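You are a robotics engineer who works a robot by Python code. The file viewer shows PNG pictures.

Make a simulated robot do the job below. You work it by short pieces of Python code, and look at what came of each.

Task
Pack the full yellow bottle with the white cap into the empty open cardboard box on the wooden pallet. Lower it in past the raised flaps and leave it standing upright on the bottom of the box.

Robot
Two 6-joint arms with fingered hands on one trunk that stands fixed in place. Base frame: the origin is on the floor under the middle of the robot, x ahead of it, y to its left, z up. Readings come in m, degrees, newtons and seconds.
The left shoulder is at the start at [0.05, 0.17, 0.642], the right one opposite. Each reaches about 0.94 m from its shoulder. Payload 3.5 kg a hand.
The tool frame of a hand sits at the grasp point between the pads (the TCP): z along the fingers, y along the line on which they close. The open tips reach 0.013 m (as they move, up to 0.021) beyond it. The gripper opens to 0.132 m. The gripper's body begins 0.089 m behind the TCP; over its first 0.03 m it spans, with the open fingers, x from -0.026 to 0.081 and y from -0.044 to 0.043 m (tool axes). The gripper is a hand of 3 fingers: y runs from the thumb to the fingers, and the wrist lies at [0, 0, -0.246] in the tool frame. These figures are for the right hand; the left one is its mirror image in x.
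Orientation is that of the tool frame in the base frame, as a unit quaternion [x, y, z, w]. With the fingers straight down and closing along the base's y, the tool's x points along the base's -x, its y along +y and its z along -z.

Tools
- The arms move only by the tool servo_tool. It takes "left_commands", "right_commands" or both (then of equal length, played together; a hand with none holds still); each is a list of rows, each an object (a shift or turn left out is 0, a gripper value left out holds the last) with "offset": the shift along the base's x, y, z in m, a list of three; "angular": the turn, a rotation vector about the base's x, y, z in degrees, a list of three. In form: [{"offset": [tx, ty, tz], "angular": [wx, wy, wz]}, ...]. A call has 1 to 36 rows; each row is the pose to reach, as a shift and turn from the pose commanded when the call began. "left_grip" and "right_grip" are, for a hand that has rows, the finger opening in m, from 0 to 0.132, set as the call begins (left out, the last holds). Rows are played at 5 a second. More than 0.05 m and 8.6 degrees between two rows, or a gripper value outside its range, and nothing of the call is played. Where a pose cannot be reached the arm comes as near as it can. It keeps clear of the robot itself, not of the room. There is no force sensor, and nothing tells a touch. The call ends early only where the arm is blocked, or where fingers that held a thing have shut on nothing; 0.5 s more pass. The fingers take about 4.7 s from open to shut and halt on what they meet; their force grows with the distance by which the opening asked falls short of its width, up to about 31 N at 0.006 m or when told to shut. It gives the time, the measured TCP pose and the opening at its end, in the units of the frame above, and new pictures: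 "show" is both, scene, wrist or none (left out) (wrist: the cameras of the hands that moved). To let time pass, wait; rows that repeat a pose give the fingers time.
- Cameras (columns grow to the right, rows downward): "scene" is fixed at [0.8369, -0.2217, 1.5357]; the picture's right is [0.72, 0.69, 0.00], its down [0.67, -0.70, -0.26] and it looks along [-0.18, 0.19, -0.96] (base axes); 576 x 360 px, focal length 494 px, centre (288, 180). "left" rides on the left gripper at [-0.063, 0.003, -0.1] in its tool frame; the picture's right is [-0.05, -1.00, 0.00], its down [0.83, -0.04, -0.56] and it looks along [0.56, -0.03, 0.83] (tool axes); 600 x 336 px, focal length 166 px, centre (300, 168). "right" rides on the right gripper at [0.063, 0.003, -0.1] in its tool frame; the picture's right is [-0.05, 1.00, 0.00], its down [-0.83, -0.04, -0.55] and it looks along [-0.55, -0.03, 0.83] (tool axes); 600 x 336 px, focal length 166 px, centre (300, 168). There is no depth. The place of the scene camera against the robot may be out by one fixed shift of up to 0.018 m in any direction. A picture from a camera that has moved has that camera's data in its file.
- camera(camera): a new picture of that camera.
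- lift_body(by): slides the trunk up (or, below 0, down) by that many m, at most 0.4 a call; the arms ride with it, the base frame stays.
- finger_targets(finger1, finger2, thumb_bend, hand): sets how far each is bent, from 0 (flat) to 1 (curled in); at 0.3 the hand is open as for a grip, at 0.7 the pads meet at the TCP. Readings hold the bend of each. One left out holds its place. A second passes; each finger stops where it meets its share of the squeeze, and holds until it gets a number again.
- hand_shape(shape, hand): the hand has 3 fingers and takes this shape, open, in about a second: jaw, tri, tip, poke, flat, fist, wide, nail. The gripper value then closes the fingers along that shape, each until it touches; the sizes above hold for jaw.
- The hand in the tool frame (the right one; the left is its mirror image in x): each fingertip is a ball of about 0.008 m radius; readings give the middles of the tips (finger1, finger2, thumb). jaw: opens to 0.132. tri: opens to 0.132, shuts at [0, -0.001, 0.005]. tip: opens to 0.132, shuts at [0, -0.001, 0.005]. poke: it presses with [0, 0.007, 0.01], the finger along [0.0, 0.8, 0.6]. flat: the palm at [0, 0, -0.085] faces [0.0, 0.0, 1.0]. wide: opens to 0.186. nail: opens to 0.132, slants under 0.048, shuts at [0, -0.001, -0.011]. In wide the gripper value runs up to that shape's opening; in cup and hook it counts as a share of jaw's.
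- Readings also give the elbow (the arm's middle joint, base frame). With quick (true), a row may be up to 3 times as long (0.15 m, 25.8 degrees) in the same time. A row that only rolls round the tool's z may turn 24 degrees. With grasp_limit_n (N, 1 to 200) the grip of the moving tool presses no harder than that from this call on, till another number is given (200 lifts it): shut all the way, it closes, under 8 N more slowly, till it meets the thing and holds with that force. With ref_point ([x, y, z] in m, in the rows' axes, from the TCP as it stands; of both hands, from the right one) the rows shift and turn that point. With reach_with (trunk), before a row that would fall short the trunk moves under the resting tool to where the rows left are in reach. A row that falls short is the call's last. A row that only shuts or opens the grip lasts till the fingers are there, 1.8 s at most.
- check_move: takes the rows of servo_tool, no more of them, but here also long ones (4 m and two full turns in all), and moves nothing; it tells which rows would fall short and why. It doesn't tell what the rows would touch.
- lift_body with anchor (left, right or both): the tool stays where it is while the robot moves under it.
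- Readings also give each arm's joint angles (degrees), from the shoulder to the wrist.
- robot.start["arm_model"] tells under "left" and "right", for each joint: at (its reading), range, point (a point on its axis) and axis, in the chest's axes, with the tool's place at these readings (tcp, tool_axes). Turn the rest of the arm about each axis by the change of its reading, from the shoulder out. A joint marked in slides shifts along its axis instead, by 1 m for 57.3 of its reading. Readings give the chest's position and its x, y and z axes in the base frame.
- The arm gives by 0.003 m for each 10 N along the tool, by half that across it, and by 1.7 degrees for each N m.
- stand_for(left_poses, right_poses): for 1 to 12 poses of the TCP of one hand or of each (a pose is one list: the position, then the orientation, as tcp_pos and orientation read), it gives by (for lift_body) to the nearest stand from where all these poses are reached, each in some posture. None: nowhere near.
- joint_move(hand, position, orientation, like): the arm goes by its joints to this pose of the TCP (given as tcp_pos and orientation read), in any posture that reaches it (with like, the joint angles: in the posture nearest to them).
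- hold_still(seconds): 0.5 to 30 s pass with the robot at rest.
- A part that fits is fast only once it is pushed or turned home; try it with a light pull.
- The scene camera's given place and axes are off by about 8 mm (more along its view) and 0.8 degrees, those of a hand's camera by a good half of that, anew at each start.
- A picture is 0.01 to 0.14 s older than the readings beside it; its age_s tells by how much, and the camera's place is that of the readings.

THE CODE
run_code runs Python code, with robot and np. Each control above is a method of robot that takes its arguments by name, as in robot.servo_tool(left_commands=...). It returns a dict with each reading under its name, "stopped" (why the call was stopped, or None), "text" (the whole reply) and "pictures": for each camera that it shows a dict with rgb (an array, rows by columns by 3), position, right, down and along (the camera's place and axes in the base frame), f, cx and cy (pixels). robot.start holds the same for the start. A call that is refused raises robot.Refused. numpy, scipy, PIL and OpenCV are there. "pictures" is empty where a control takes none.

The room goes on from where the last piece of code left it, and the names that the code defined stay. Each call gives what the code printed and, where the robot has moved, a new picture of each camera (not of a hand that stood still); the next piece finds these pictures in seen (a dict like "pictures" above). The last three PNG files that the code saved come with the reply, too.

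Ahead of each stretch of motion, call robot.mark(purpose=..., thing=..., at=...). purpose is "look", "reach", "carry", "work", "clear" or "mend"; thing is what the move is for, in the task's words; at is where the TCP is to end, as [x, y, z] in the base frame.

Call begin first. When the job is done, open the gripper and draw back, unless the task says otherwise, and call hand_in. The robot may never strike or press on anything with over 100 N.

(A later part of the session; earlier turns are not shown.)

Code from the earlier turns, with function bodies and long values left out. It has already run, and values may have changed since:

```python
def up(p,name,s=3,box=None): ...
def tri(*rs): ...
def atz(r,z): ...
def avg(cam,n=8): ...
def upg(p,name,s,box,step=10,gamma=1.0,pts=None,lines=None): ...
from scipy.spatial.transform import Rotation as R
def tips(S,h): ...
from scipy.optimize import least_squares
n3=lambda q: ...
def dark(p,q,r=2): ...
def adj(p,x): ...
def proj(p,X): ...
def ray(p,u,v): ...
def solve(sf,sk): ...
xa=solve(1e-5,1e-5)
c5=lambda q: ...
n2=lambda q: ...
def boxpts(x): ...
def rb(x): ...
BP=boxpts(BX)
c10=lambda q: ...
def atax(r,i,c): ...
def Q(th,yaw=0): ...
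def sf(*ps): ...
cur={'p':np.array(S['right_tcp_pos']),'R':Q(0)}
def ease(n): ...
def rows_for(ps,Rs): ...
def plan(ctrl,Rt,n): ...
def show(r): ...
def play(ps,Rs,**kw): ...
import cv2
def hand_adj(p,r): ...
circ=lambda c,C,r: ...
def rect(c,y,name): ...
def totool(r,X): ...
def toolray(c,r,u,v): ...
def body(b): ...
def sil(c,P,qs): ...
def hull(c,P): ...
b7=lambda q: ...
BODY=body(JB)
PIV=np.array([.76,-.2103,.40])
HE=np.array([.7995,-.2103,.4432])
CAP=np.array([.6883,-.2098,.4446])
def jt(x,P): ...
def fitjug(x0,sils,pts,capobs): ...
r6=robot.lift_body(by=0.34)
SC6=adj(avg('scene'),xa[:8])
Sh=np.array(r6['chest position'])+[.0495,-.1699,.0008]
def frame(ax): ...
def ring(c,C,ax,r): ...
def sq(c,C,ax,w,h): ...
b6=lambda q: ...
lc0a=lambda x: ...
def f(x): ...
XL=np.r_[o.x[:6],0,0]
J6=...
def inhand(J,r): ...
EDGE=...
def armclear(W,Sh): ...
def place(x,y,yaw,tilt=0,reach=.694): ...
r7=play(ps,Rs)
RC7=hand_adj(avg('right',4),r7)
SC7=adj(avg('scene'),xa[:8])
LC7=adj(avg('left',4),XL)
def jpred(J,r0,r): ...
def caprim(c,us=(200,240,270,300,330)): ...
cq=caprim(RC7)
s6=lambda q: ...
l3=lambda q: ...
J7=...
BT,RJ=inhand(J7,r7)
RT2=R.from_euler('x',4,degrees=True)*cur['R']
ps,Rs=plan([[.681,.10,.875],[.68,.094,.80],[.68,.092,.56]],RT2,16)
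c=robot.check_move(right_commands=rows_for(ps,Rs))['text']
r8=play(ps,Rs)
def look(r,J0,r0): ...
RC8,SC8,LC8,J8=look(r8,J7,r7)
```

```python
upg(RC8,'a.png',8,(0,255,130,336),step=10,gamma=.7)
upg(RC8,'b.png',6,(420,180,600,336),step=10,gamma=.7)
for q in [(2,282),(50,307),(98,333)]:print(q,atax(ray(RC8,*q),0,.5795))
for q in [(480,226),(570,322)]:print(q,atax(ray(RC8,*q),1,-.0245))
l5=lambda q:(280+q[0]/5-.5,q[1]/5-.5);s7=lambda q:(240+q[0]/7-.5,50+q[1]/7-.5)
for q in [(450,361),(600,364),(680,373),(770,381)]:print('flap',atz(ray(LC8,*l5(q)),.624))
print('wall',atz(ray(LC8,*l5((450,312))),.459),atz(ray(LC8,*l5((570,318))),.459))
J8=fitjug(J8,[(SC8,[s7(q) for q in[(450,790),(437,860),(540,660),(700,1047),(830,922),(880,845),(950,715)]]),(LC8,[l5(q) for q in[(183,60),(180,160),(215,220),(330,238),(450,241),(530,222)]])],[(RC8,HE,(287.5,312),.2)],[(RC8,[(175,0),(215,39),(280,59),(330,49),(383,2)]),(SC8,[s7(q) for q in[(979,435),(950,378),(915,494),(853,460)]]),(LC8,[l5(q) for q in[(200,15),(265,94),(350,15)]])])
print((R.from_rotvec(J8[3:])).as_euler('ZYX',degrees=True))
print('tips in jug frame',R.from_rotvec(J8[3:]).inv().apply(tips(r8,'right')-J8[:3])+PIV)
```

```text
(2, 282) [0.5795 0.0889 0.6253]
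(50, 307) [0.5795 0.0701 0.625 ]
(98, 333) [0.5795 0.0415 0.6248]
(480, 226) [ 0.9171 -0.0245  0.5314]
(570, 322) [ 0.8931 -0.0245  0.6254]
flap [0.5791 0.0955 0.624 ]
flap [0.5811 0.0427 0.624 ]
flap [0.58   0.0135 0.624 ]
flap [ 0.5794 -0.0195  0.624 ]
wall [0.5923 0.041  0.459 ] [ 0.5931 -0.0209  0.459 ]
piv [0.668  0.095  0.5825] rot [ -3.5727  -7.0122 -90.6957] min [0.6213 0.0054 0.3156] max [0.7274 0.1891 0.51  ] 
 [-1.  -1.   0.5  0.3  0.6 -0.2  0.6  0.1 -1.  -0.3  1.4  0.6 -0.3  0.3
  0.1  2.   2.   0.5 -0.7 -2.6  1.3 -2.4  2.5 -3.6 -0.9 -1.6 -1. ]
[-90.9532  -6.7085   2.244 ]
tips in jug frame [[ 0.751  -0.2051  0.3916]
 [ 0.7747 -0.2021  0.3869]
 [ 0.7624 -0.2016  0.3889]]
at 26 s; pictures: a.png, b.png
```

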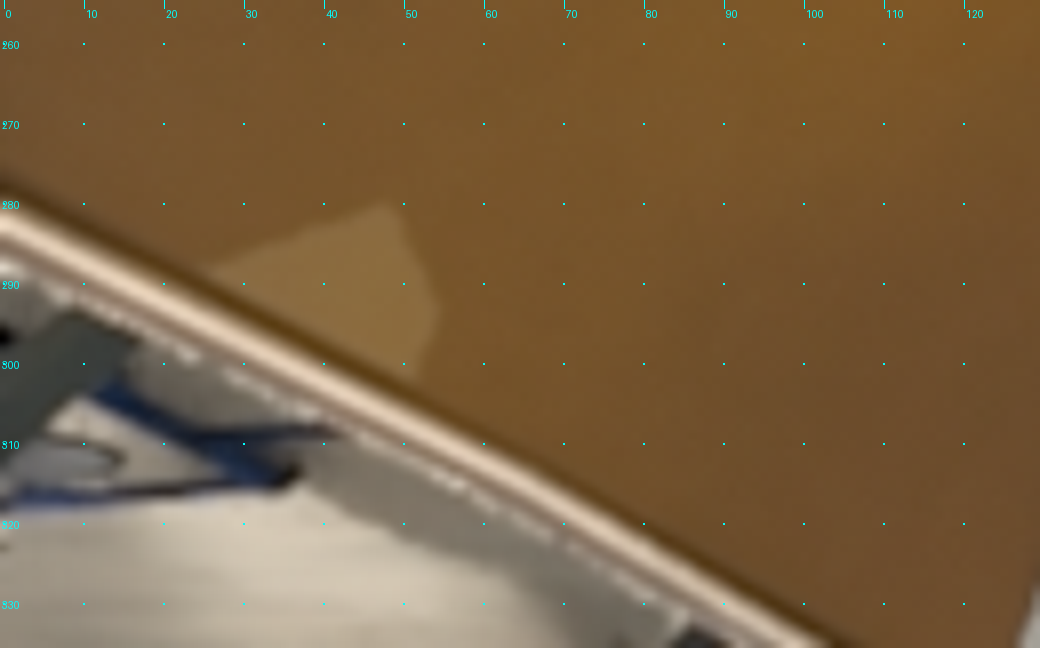

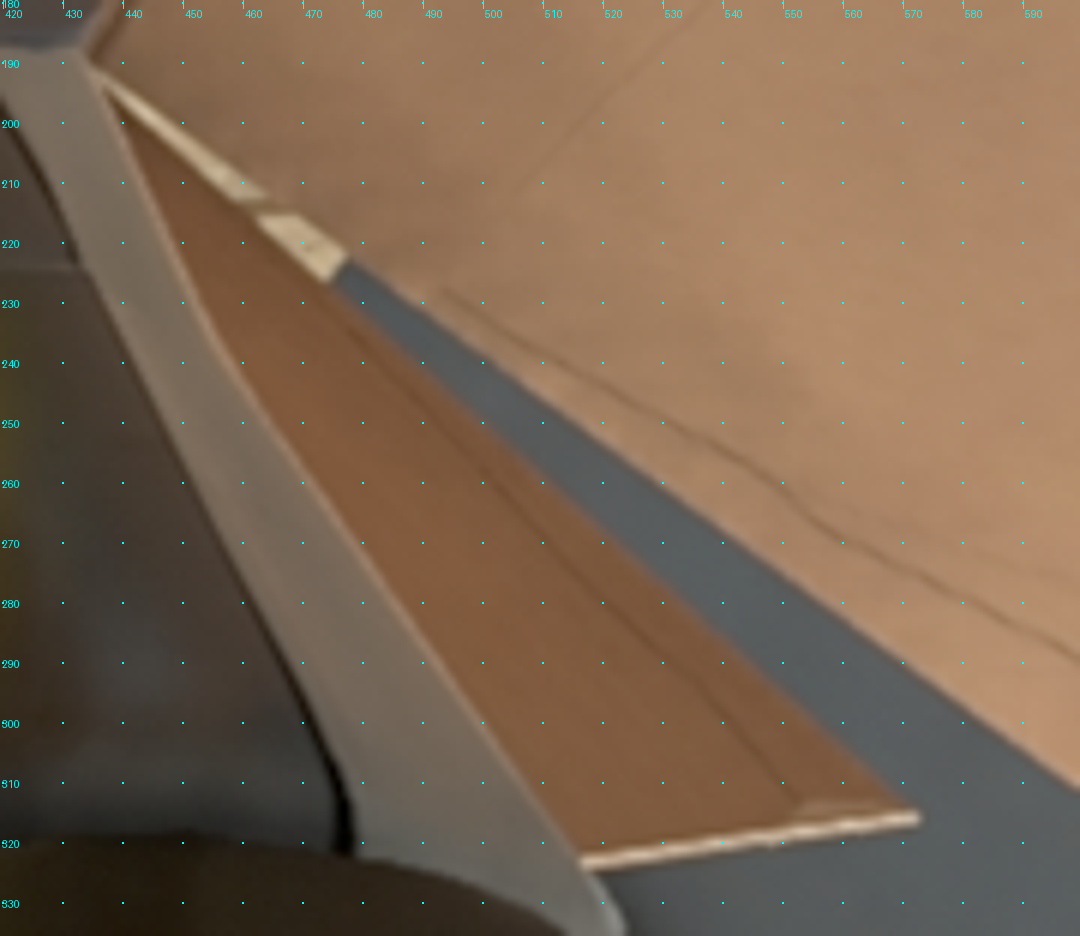

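```python
r9=robot.lift_body(by=-0.114)
cur['p']=cur['p']+[0,0,r9['chest position'][2]-r8['chest position'][2]]
show(r9)
EDGE[:,2]=.625;EDGE[EDGE[:,0]<.59,0]+=.001
def arm(r):
    Sh=np.array(r['chest position'])+[.0495,-.1699,.0008];W=np.array(r['right_tcp_pos'])+R.from_quat(r['right_orientation']).apply([0,0,-.246])
    print('Sh',Sh,'W',W,'reach %.4f'%np.linalg.norm(W-Sh),'clear',armclear(W,Sh),'elbow',r['right_elbow'],W-(W-Sh)/np.linalg.norm(W-Sh)*.1);return Sh,W
Sh,W=arm(r9)
RC9,SC9,LC9,J9=look(r9,J8,r8)
print(jt(J9,BODY).min(0))
for t in ([.676,.087,.396],[.677,.075,.391],[.678,.062,.389],[.678,.060,.385]):
    dp=np.array(t)-r9['right_tcp_pos'];print(t,'reach %.4f'%np.linalg.norm(W+dp-Sh),armclear(W+dp,Sh),robot.check_move(right_commands=[{'offset':dp.tolist()}])['text'][:120])
```

```text
stopped None
time 28.0
right_tcp_pos [0.6791, 0.0914, 0.4472]
right_orientation [0.676, 0.736, 0.045, 0.015]
right_opening 0.0
right_bend [0.79, 0.8, 0.86]
right_fingertips [[0.0119, -0.003, -0.0136], [-0.0124, -0.0024, -0.0128], [-0.0001, -0.0007, -0.0127]]
right_joint angles [-22.4, 75.1, 0.0, 14.9, 0.7, -69.7, 17.3]
left_tcp_pos [0.5308, 0.2149, 0.7479]
chest position [0.0007, -0.0005, 0.867]
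chest axes [[1.0, 0.0, -0.0011], [0.0, 1.0, -0.0004], [0.0011, 0.0004, 1.0]]
tool rot [  5.6626  -1.8875 -85.0647] cmd [0.68  0.092 0.446]
Sh [ 0.0502 -0.1704  0.8678] W [0.6587 0.0801 0.6921] reach 0.6811 clear [0.051  0.0561 0.0601] elbow [0.5684, 0.0441, 0.7173] [0.5694 0.0433 0.7179]
[0.6216 0.0049 0.2033]
[0.676, 0.087, 0.396] reach 0.6918 [0.0059 0.0169 0.0178] every row is in reach
right fingertips at the last pose, as now bent (base frame): [[0.671, 0.099, 0.409], [0.673, 0.075
[0.677, 0.075, 0.391] reach 0.6902 [0.002  0.0137 0.0142] every row is in reach
right fingertips at the last pose, as now bent (base frame): [[0.672, 0.087, 0.404], [0.674, 0.063
[0.678, 0.062, 0.389] reach 0.6874 [0.0006 0.0125 0.013 ] every row is in reach
right fingertips at the last pose, as now bent (base frame): [[0.673, 0.074, 0.402], [0.675, 0.05,
[0.678, 0.06, 0.385] reach 0.6882 [-0.0027  0.0102  0.0104] every row is in reach
right fingertips at the last pose, as now bent (base frame): [[0.673, 0.072, 0.398], [0.675, 0.048
at 28 s; pictures: scene, right, left, a.png, b.png
```

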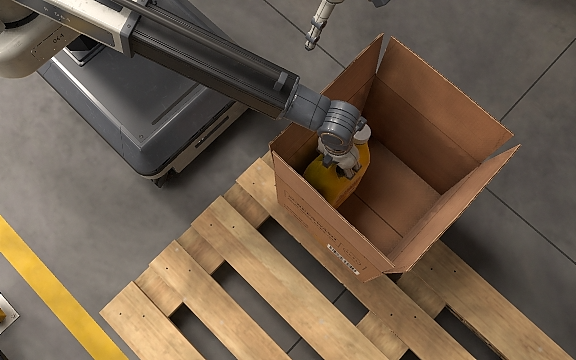

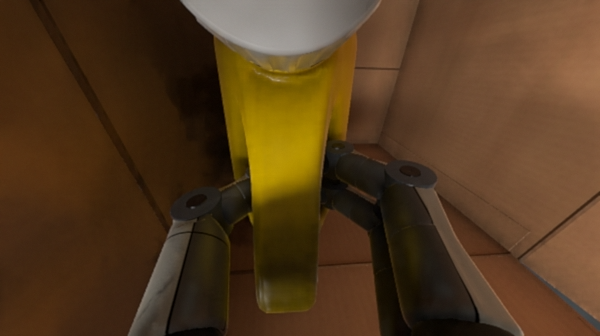

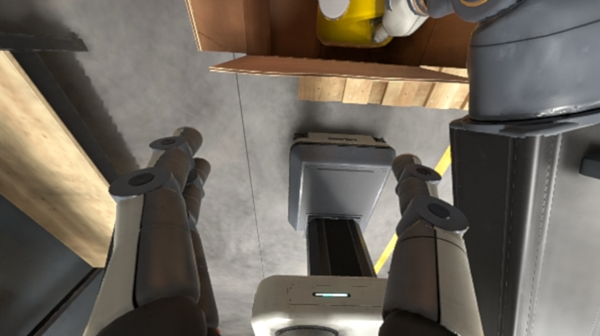

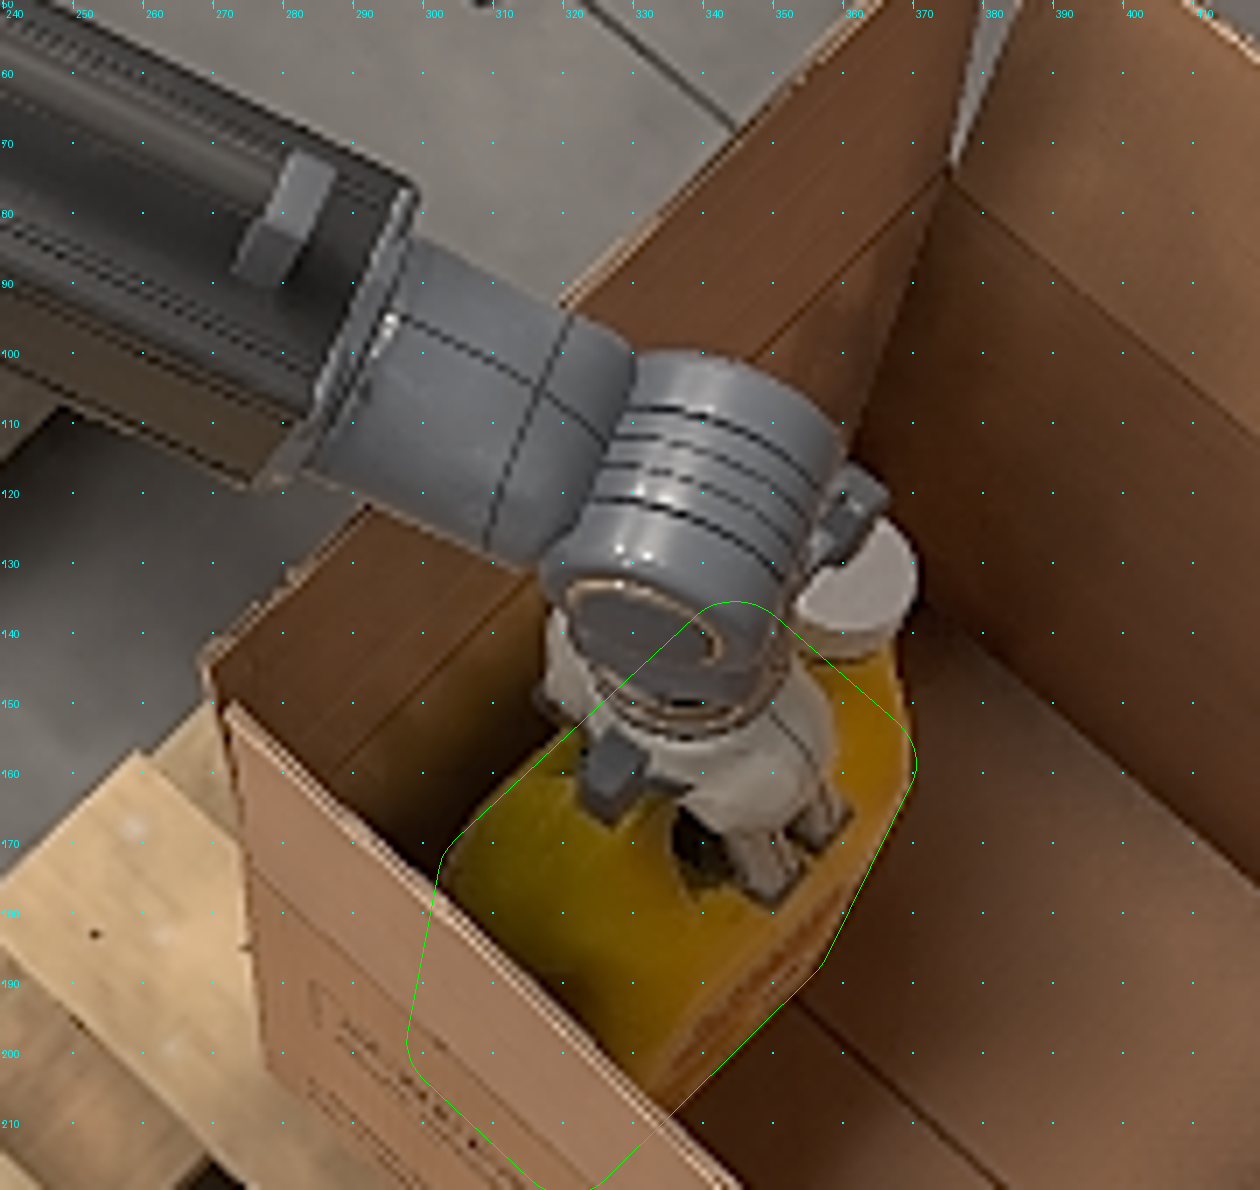

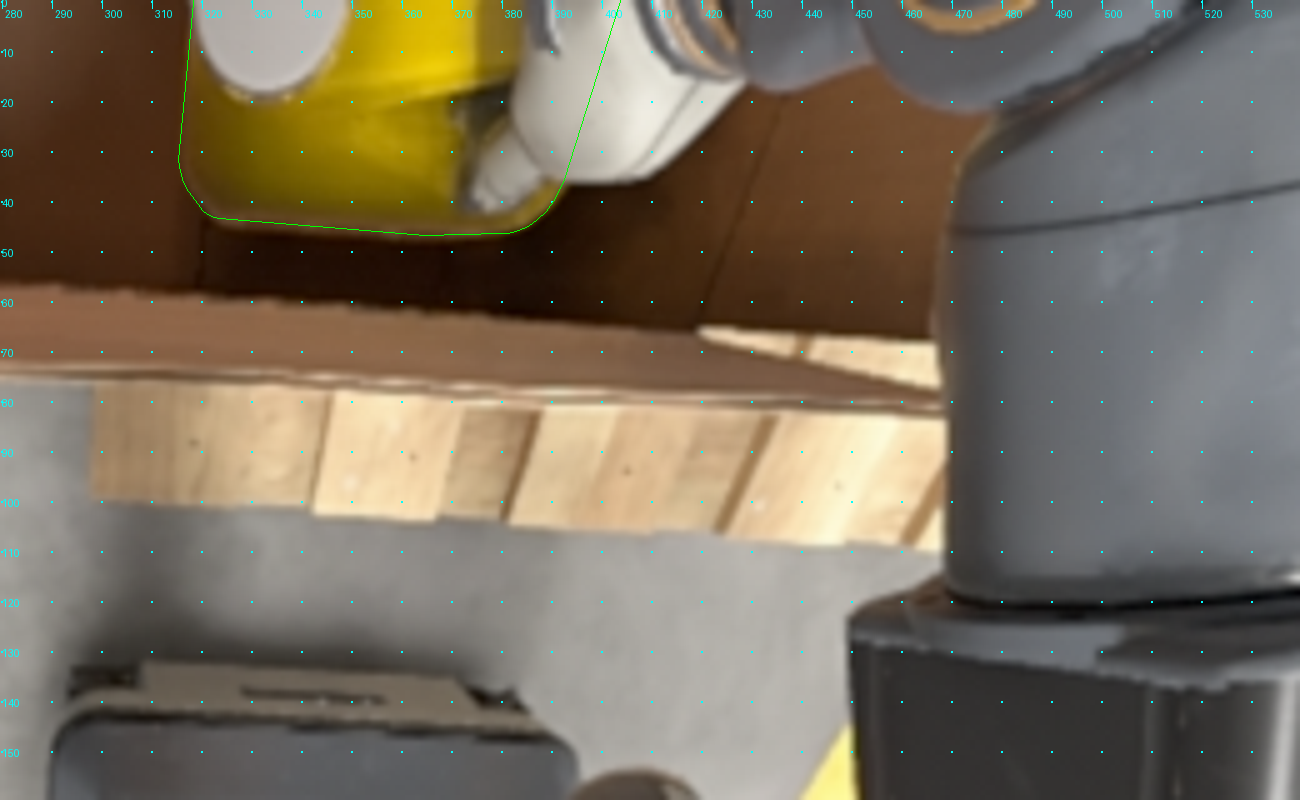

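```python
r10=play(*plan([[.679,.089,.405],[.679,.086,.3932]],cur['R'],9))
Sh,W=arm(r10)
RC10,SC10,LC10,J10=look(r10,J8,r8)
print(caprim(RC9,(230,280,330)),caprim(RC10,(230,280,330)))
def boxshift(a,b):
    out=[]
    for (u,v) in [(272,147),(385,36),(517,142),(398,268)]:
        A=a['rgb'].mean(2)[v-10:v+10,u-10:u+10].astype(np.float32);B=b['rgb'].mean(2)[v-10:v+10,u-10:u+10].astype(np.float32)
        try:out.append(np.round(cv2.findTransformECC(A,B,np.eye(2,3,dtype=np.float32),cv2.MOTION_TRANSLATION)[1][:,2],2))
        except Exception:out.append(None)
    print('box corner shifts px',out)
boxshift(SC6,SC10)
```

```text
stopped None
time 30.3
right_tcp_pos [0.6777, 0.0861, 0.3935]
right_orientation [0.676, 0.736, 0.045, 0.015]
right_opening 0.0
right_bend [0.77, 0.77, 0.87]
right_fingertips [[0.0123, 0.0023, -0.011], [-0.0125, 0.0021, -0.0105], [0.0007, -0.003, -0.013]]
right_joint angles [-21.9, 70.8, 0.0, 15.6, 0.8, -65.4, 16.7]
left_tcp_pos [0.5307, 0.2149, 0.7474]
chest position [0.0006, -0.0005, 0.867]
chest axes [[1.0, 0.0, -0.0011], [0.0, 1.0, -0.0004], [0.0011, 0.0004, 1.0]]
tool rot [  5.6626  -1.8875 -85.0647] cmd [0.679  0.086  0.3932]
Sh [ 0.0501 -0.1704  0.8678] W [0.6573 0.0748 0.6384] reach 0.6939 clear [0.0043 0.0142 0.0152] elbow [0.5702, 0.0383, 0.6714] [0.5698 0.0395 0.6715]
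[(230, 40.5), (280, 81.5), (330, 43.5), (181.5, 2), (380.5, 2), (196.5, 20), (366.5, 20)] [(230, 95.5), (280, 98.5), (330, 70.5), (111.5, 2), (378.5, 2), (124.5, 20), (369.5, 20)]
box corner shifts px [array([-0.32, -0.13], dtype=float32), array([ 0.07, -0.1 ], dtype=float32), array([-0.5 ,  0.37], dtype=float32), array([-0.08,  0.1 ], dtype=float32)]
at 30 s; pictures: scene, right, a.png, b.png
```

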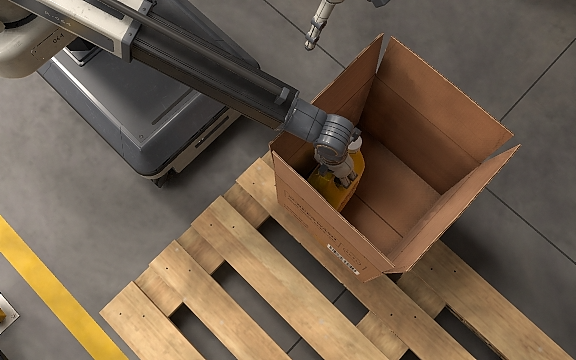

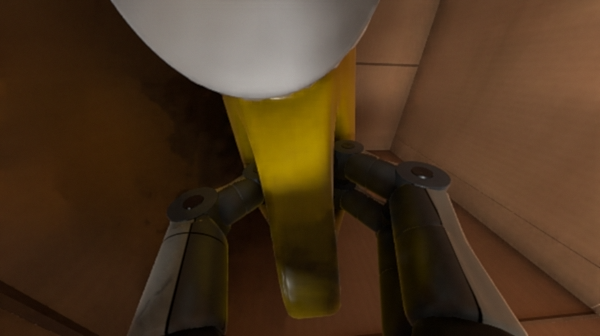

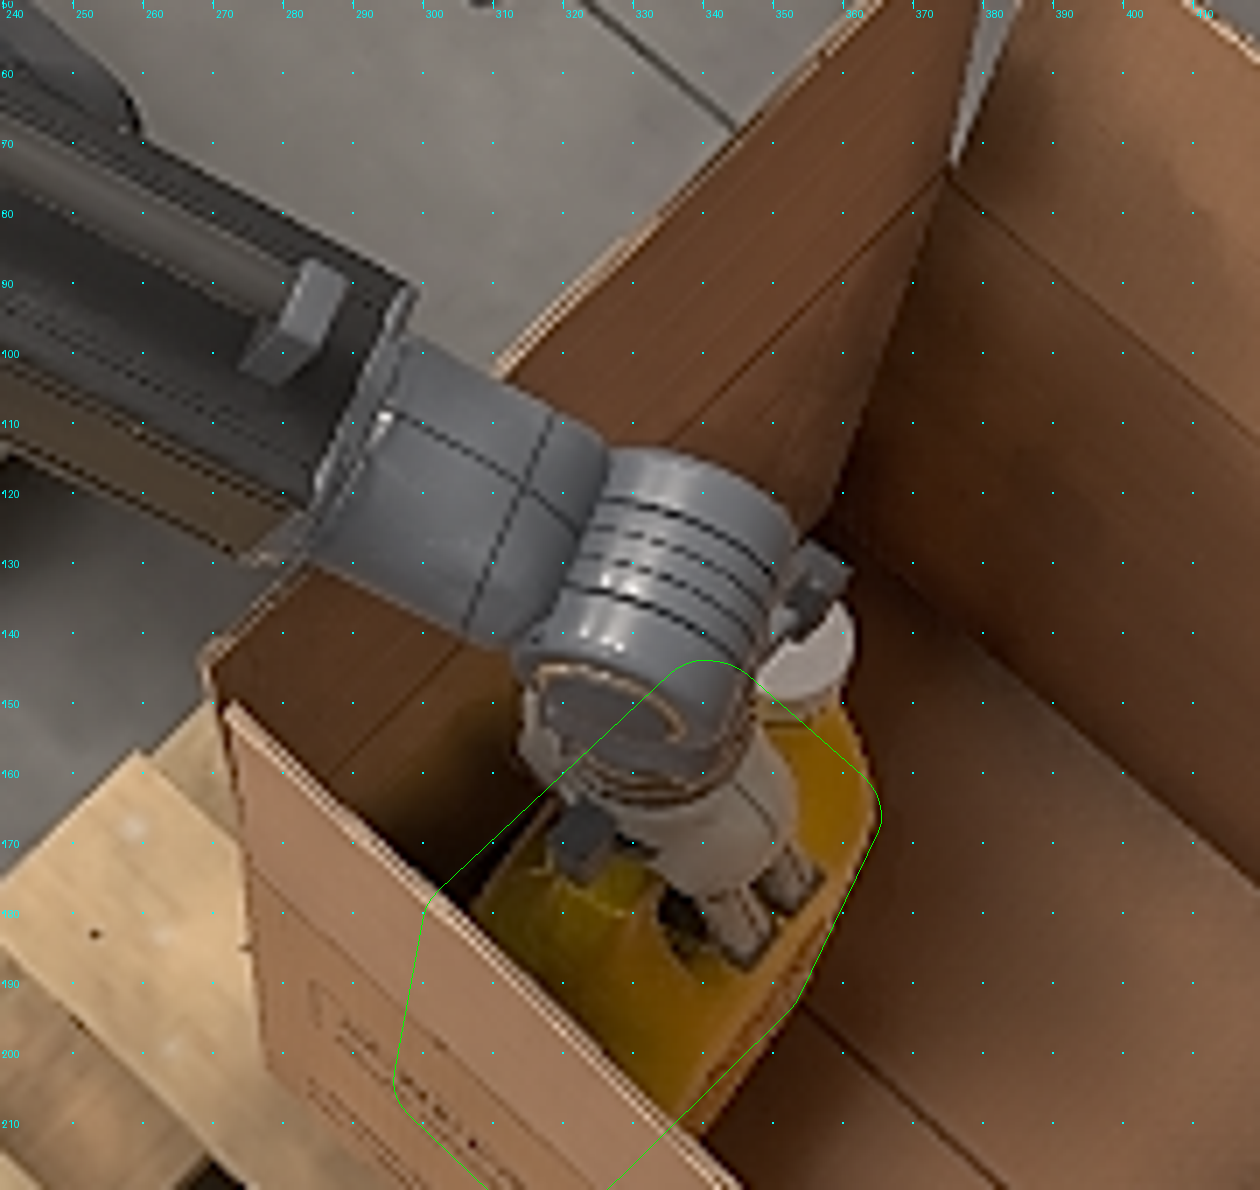

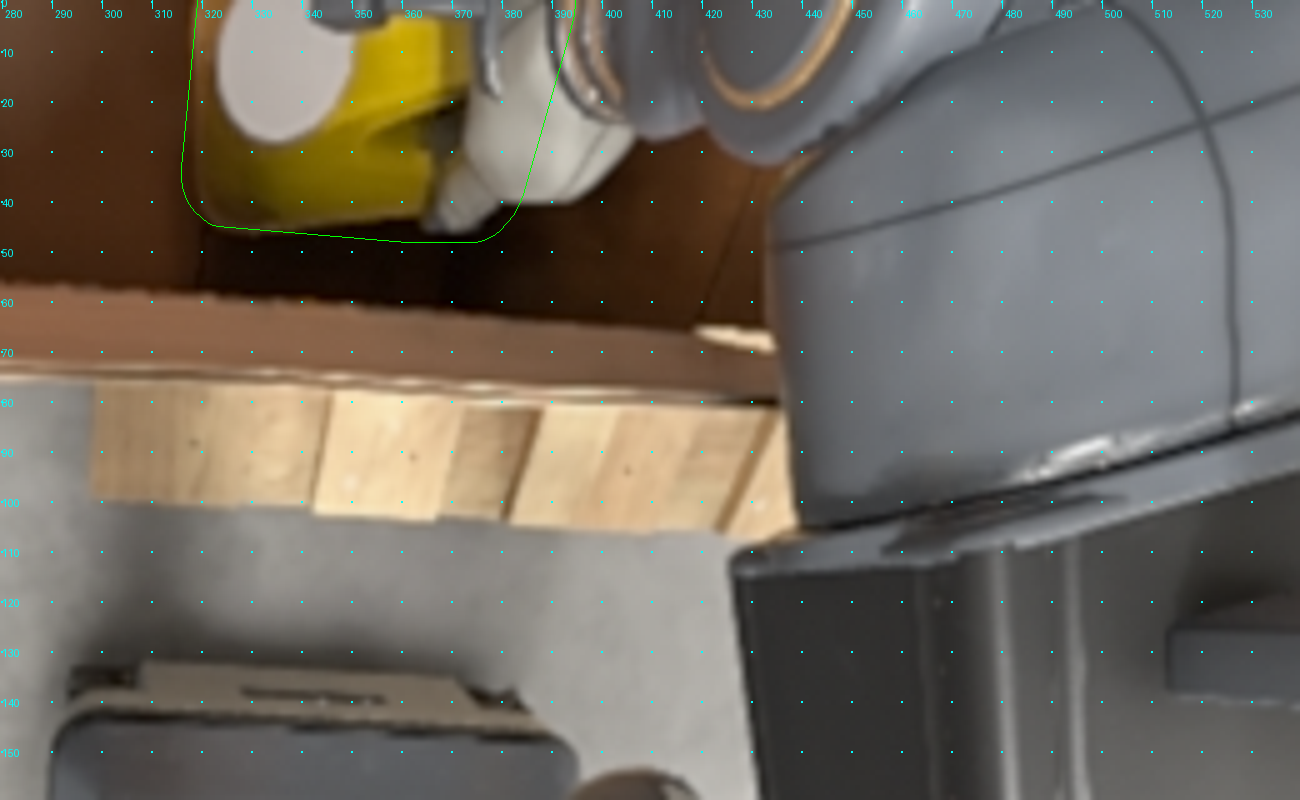

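```python
J10=fitjug(J10,[(SC10,[s7(q) for q in[(480,905),(550,812),(705,1135),(770,1055),(812,995),(850,900),(872,815)]]),(LC10,[l5(q) for q in[(200,60),(195,170),(225,225),(330,220),(410,214)]])],[(RC10,HE,(314,318),.2)],[(RC10,[(111,0),(150,47),(200,85),(258,98),(310,84),(350,49),(378,2)]),(SC10,[s7(q) for q in[(854,645),(838,688),(795,709),(757,688)]]),(LC10,[l5(q) for q in[(217,65),(272,143),(325,115),(351,50)]])])
print((R.from_rotvec(J10[3:])).as_euler('ZYX',degrees=True))
print('tips in jug frame',R.from_rotvec(J10[3:]).inv().apply(tips(r10,'right')-J10[:3])+PIV)
print('bottom corners',jt(J10,[[.665,-.25,.144],[.665,-.17,.144],[.811,-.25,.144],[.811,-.17,.144]]),'cap',jt(J10,CAP),'HE',jt(J10,HE))
upg(SC10,'a.png',9,(265,110,395,235),step=10,lines=[hull(SC10,jt(J10,BODY))],gamma=.6,pts=[proj(SC10,jt(J10,HE))])
upg(LC10,'b.png',9,(300,0,440,90),step=10,lines=[hull(LC10,jt(J10,BODY))],gamma=.6)
upg(RC10,'c.png',3,(80,0,520,336),step=20,lines=[hull(RC10,jt(J10,BODY))],gamma=.6,pts=[proj(RC10,jt(J10,HE))])
```

```text
piv [0.6738 0.0836 0.4159] rot [ -1.8402  -7.2575 -82.4575] min [ 0.62   -0.0044  0.1495] max [0.7442 0.1822 0.3434] 
 [-0.3  0.1 -0.1  0.6  0.5  0.7 -0.5 -0.5  0.6 -0.4 -0.   0.2 -0.3 -0.5
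  2.7  2.3  1.8  0.5 -0.8 -1.9 -2.6  0.3  3.2  4.9 -0.7  0.8 -0.7 -1.9
 -1.9]
[-82.7303  -6.1033   3.1304]
tips in jug frame [[ 0.7452 -0.2048  0.3904]
 [ 0.7696 -0.2062  0.3864]
 [ 0.7567 -0.2107  0.3906]]
bottom corners [[0.6398 0.1469 0.1495]
 [0.719  0.1575 0.1539]
 [0.6582 0.0029 0.165 ]
 [0.7374 0.0135 0.1694]] cap [0.6622 0.1588 0.4526] HE [0.6758 0.0489 0.463 ]
at 30 s; pictures: a.png, b.png, c.png
```

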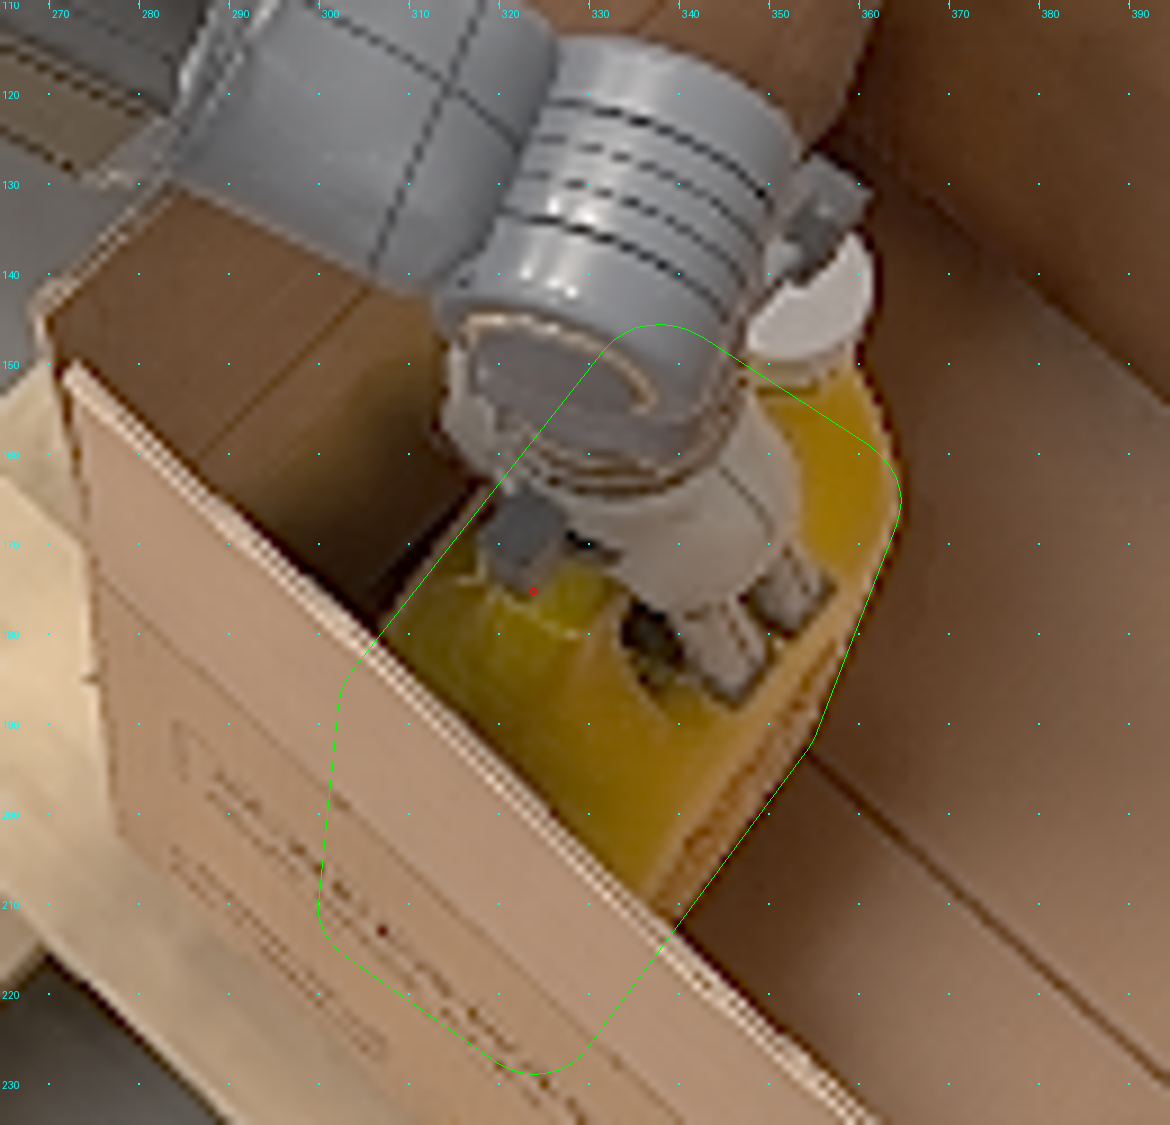

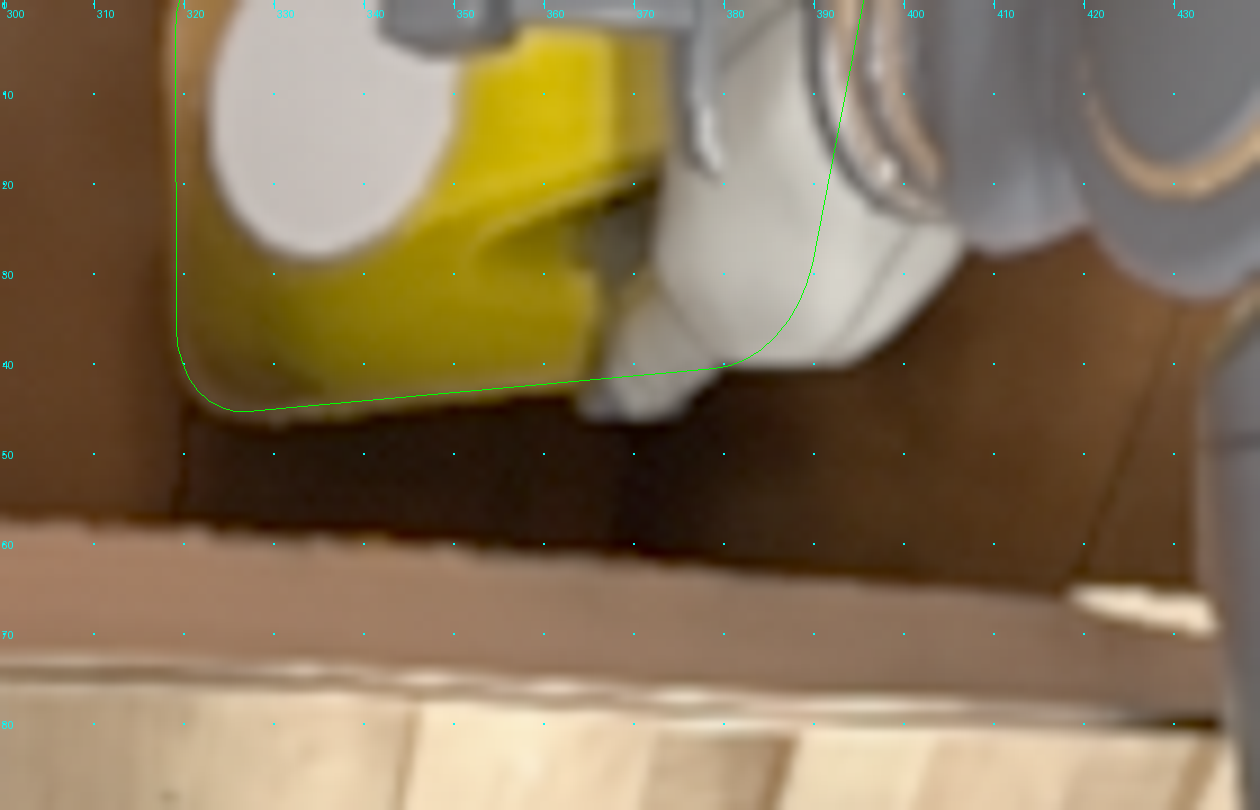

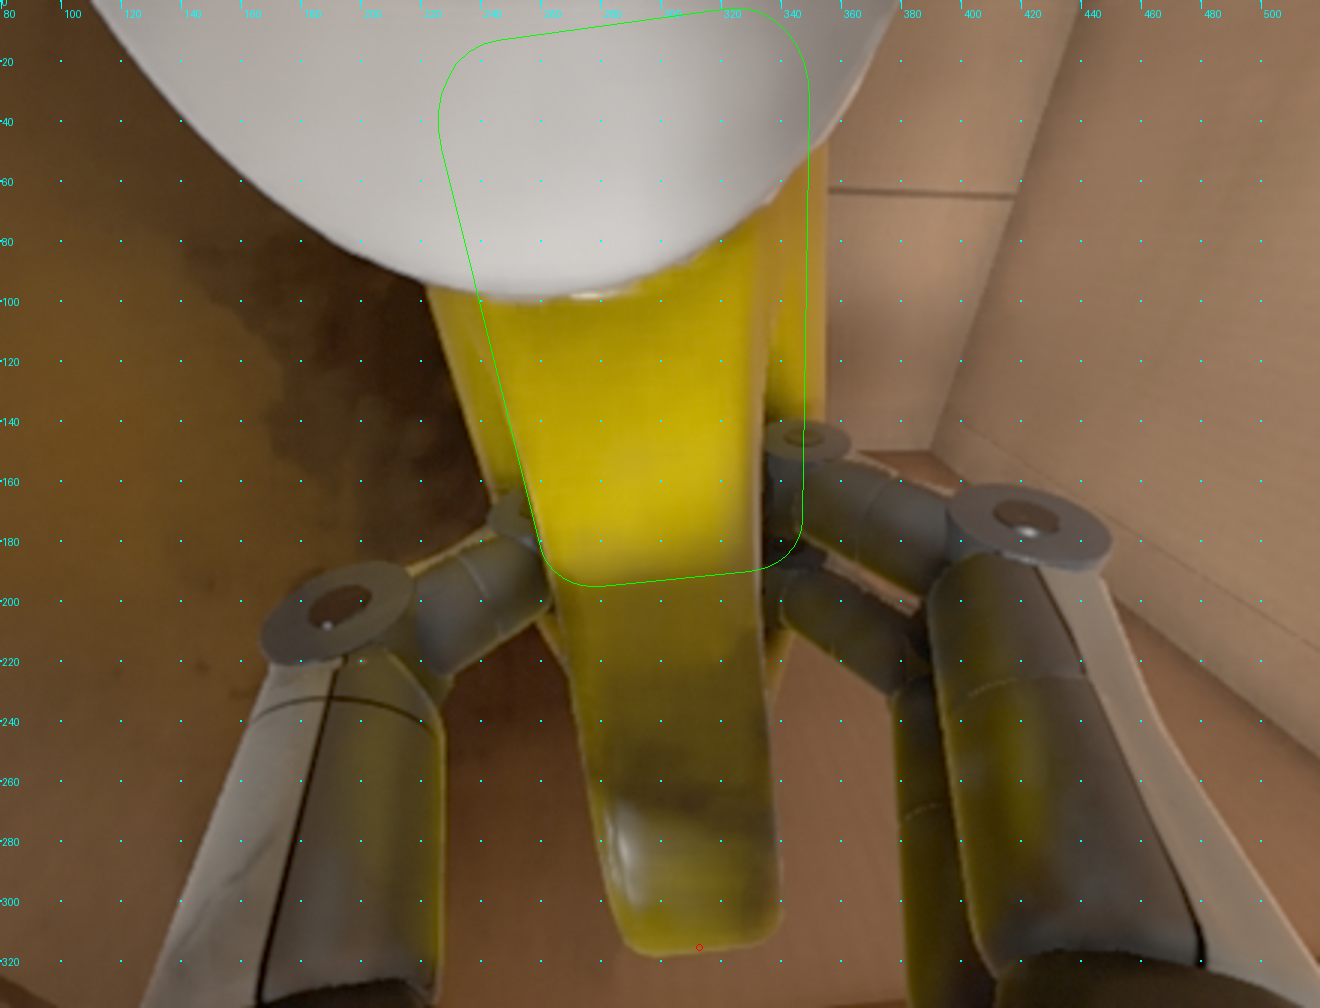

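```python
def shift(a,b,u,v,h=8,w=None):
    w=w or h
    A=a['rgb'].mean(2)[v-h:v+h,u-w:u+w].astype(np.float32);B=b['rgb'].mean(2)[v-h:v+h,u-w:u+w].astype(np.float32)
    return cv2.findTransformECC(A,B,np.eye(2,3,dtype=np.float32),cv2.MOTION_TRANSLATION,(3,200,1e-7),None,1)[1][:,2]
ob=[]
for c0,c1,k,(u,v) in [(SC9,SC10,'xnr',(272,147)),(SC9,SC10,'xnl',(382,35)),(SC9,SC10,'ynl',(392,37)),(SC9,SC10,'tnl',(376,70)),(SC9,SC10,'yfl',(512,134)),(SC9,SC10,'xfl',(519,146)),(SC9,SC10,'xfr',(405,270)),(SC9,SC10,'tfr',(386,271)),(SC9,SC10,'bfr',(364,280)),(LC9,LC10,'ynl',(200,49)),(LC9,LC10,'xnl',(213,68)),(LC9,LC10,'tnl',(245,54)),(LC9,LC10,'tnr',(422,66))]:
    s=shift(c0,c1,u,v,6);ob.append((c0,BP[k],s));print(k,s)
print('ref',shift(LC9,LC10,345,98),shift(LC9,LC10,300,98),shift(LC9,LC10,382,102),shift(SC9,SC10,211,225),shift(SC9,SC10,432,269))
C0=np.array([.6,0,.144])
o=least_squares(lambda x:np.concatenate([proj(c,R.from_rotvec(x[3:]).apply(X-C0)+C0+x[:3])-proj(c,X)-s for c,X,s in ob]),np.zeros(6),loss='soft_l1',f_scale=.1);print(o.x[:3]*1000,np.degrees(o.x[3:]),np.round(o.fun,2))
for dp in ([.009,-.025,0],[.009,-.025,-.002],[.005,-.025,0]):
    print(dp,np.linalg.norm(W+dp-Sh),armclear(W+dp,Sh),robot.check_move(right_commands=[{'offset':dp}])['text'][:100])
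```

```text
xnr [ 0.0251 -0.0492]
xnl [0.0079 0.0208]
ynl [-0.022   0.0671]
tnl [-0.0391  0.0174]
yfl [-0.0133  0.0032]
xfl [0.0094 0.009 ]
xfr [ 0.0201 -0.0284]
tfr [-0.0081  0.0071]
bfr [0.0091 0.0135]
ynl [-0.1156  0.1211]
xnl [ 0.787  -0.1486]
tnl [ 0.007  -0.1823]
tnr [-0.215  -0.1952]
ref [ 0.0926 -0.0566] [0.3456 1.0205] [ 0.0985 -0.018 ] [-0.0053  0.0024] [-0.0011 -0.0049]
[ 0.2113  0.1184 -0.3793] [-0.0021 -0.029  -0.0062] [ 0.02  0.06  0.    0.04  0.03 -0.    0.08  0.05 -0.    0.01 -0.03 -0.
 -0.02 -0.01  0.04 -0.01  0.06  0.02  0.16 -0.13 -0.75  0.12 -0.03  0.12
  0.05  0.15]
[0.009, -0.025, 0] 0.6934296540570745 [0.0071 0.0105 0.0144] every row is in reach
right fingertips at the last pose, as now bent (base frame): [[0.688, 0.073, 0
[0.009, -0.025, -0.002] 0.6940938762493577 [0.0055 0.009  0.0127] every row is in reach
right fingertips at the last pose, as now bent (base frame): [[0.688, 0.073, 0
[0.005, -0.025, 0] 0.689877468371232 [0.0059 0.0126 0.0148] every row is in reach
right fingertips at the last pose, as now bent (base frame): [[0.684, 0.073, 0
at 30 s; pictures: scene
```

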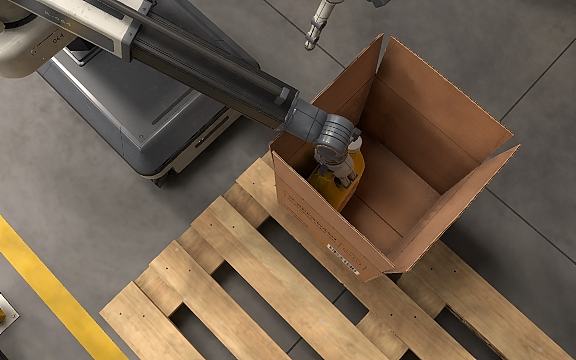

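```python
robot.mark(purpose='carry',thing='yellow bottle with the white cap',at=[0.687,0.061,0.39])
ps,Rs=plan([cur['p']+[.009,-.025,-.003]],cur['R'],7)
r11=play(ps,Rs,right_grip=0.048)
Sh,W=arm(r11)
RC11=hand_adj(avg('right',4),r11);SC11=adj(avg('scene'),xa[:8]);LC11=adj(avg('left',4),XL)
J11=np.r_[.688,.058,.406,0,0,np.radians(-83)]
upg(SC11,'a.png',9,(265,110,395,235),step=10,lines=[hull(SC11,jt(J11,BODY))],gamma=.6,pts=[proj(SC11,jt(J11,HE))])
upg(LC11,'b.png',9,(300,0,440,90),step=10,lines=[hull(LC11,jt(J11,BODY))],gamma=.6)
upg(RC11,'c.png',3,(80,0,520,336),step=20,gamma=.6,pts=[proj(RC11,jt(J11,HE))])
```

```text
stopped None
time 32.1
right_tcp_pos [0.6875, 0.0617, 0.3905]
right_orientation [0.676, 0.736, 0.045, 0.015]
right_opening 0.0485
right_bend [0.59, 0.59, 0.42]
right_fingertips [[0.0121, 0.0316, -0.0107], [-0.0113, 0.031, -0.0105], [-0.0001, -0.0326, -0.0113]]
right_joint angles [-19.6, 70.6, 0.0, 15.7, 1.0, -65.2, 14.3]
left_tcp_pos [0.5307, 0.2149, 0.7474]
chest position [0.0006, -0.0005, 0.867]
chest axes [[1.0, 0.0, -0.001], [0.0, 1.0, -0.0003], [0.001, 0.0003, 1.0]]
tool rot [  5.6626  -1.8875 -85.0647] cmd [0.688  0.061  0.3902]
Sh [ 0.0501 -0.1704  0.8678] W [0.6671 0.0504 0.6354] reach 0.6953 clear [0.0049 0.0078 0.0118] elbow [0.5761, 0.0196, 0.6697] [0.5784 0.0186 0.6688]
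at 32 s; pictures: scene, right, a.png, b.png, c.png
```

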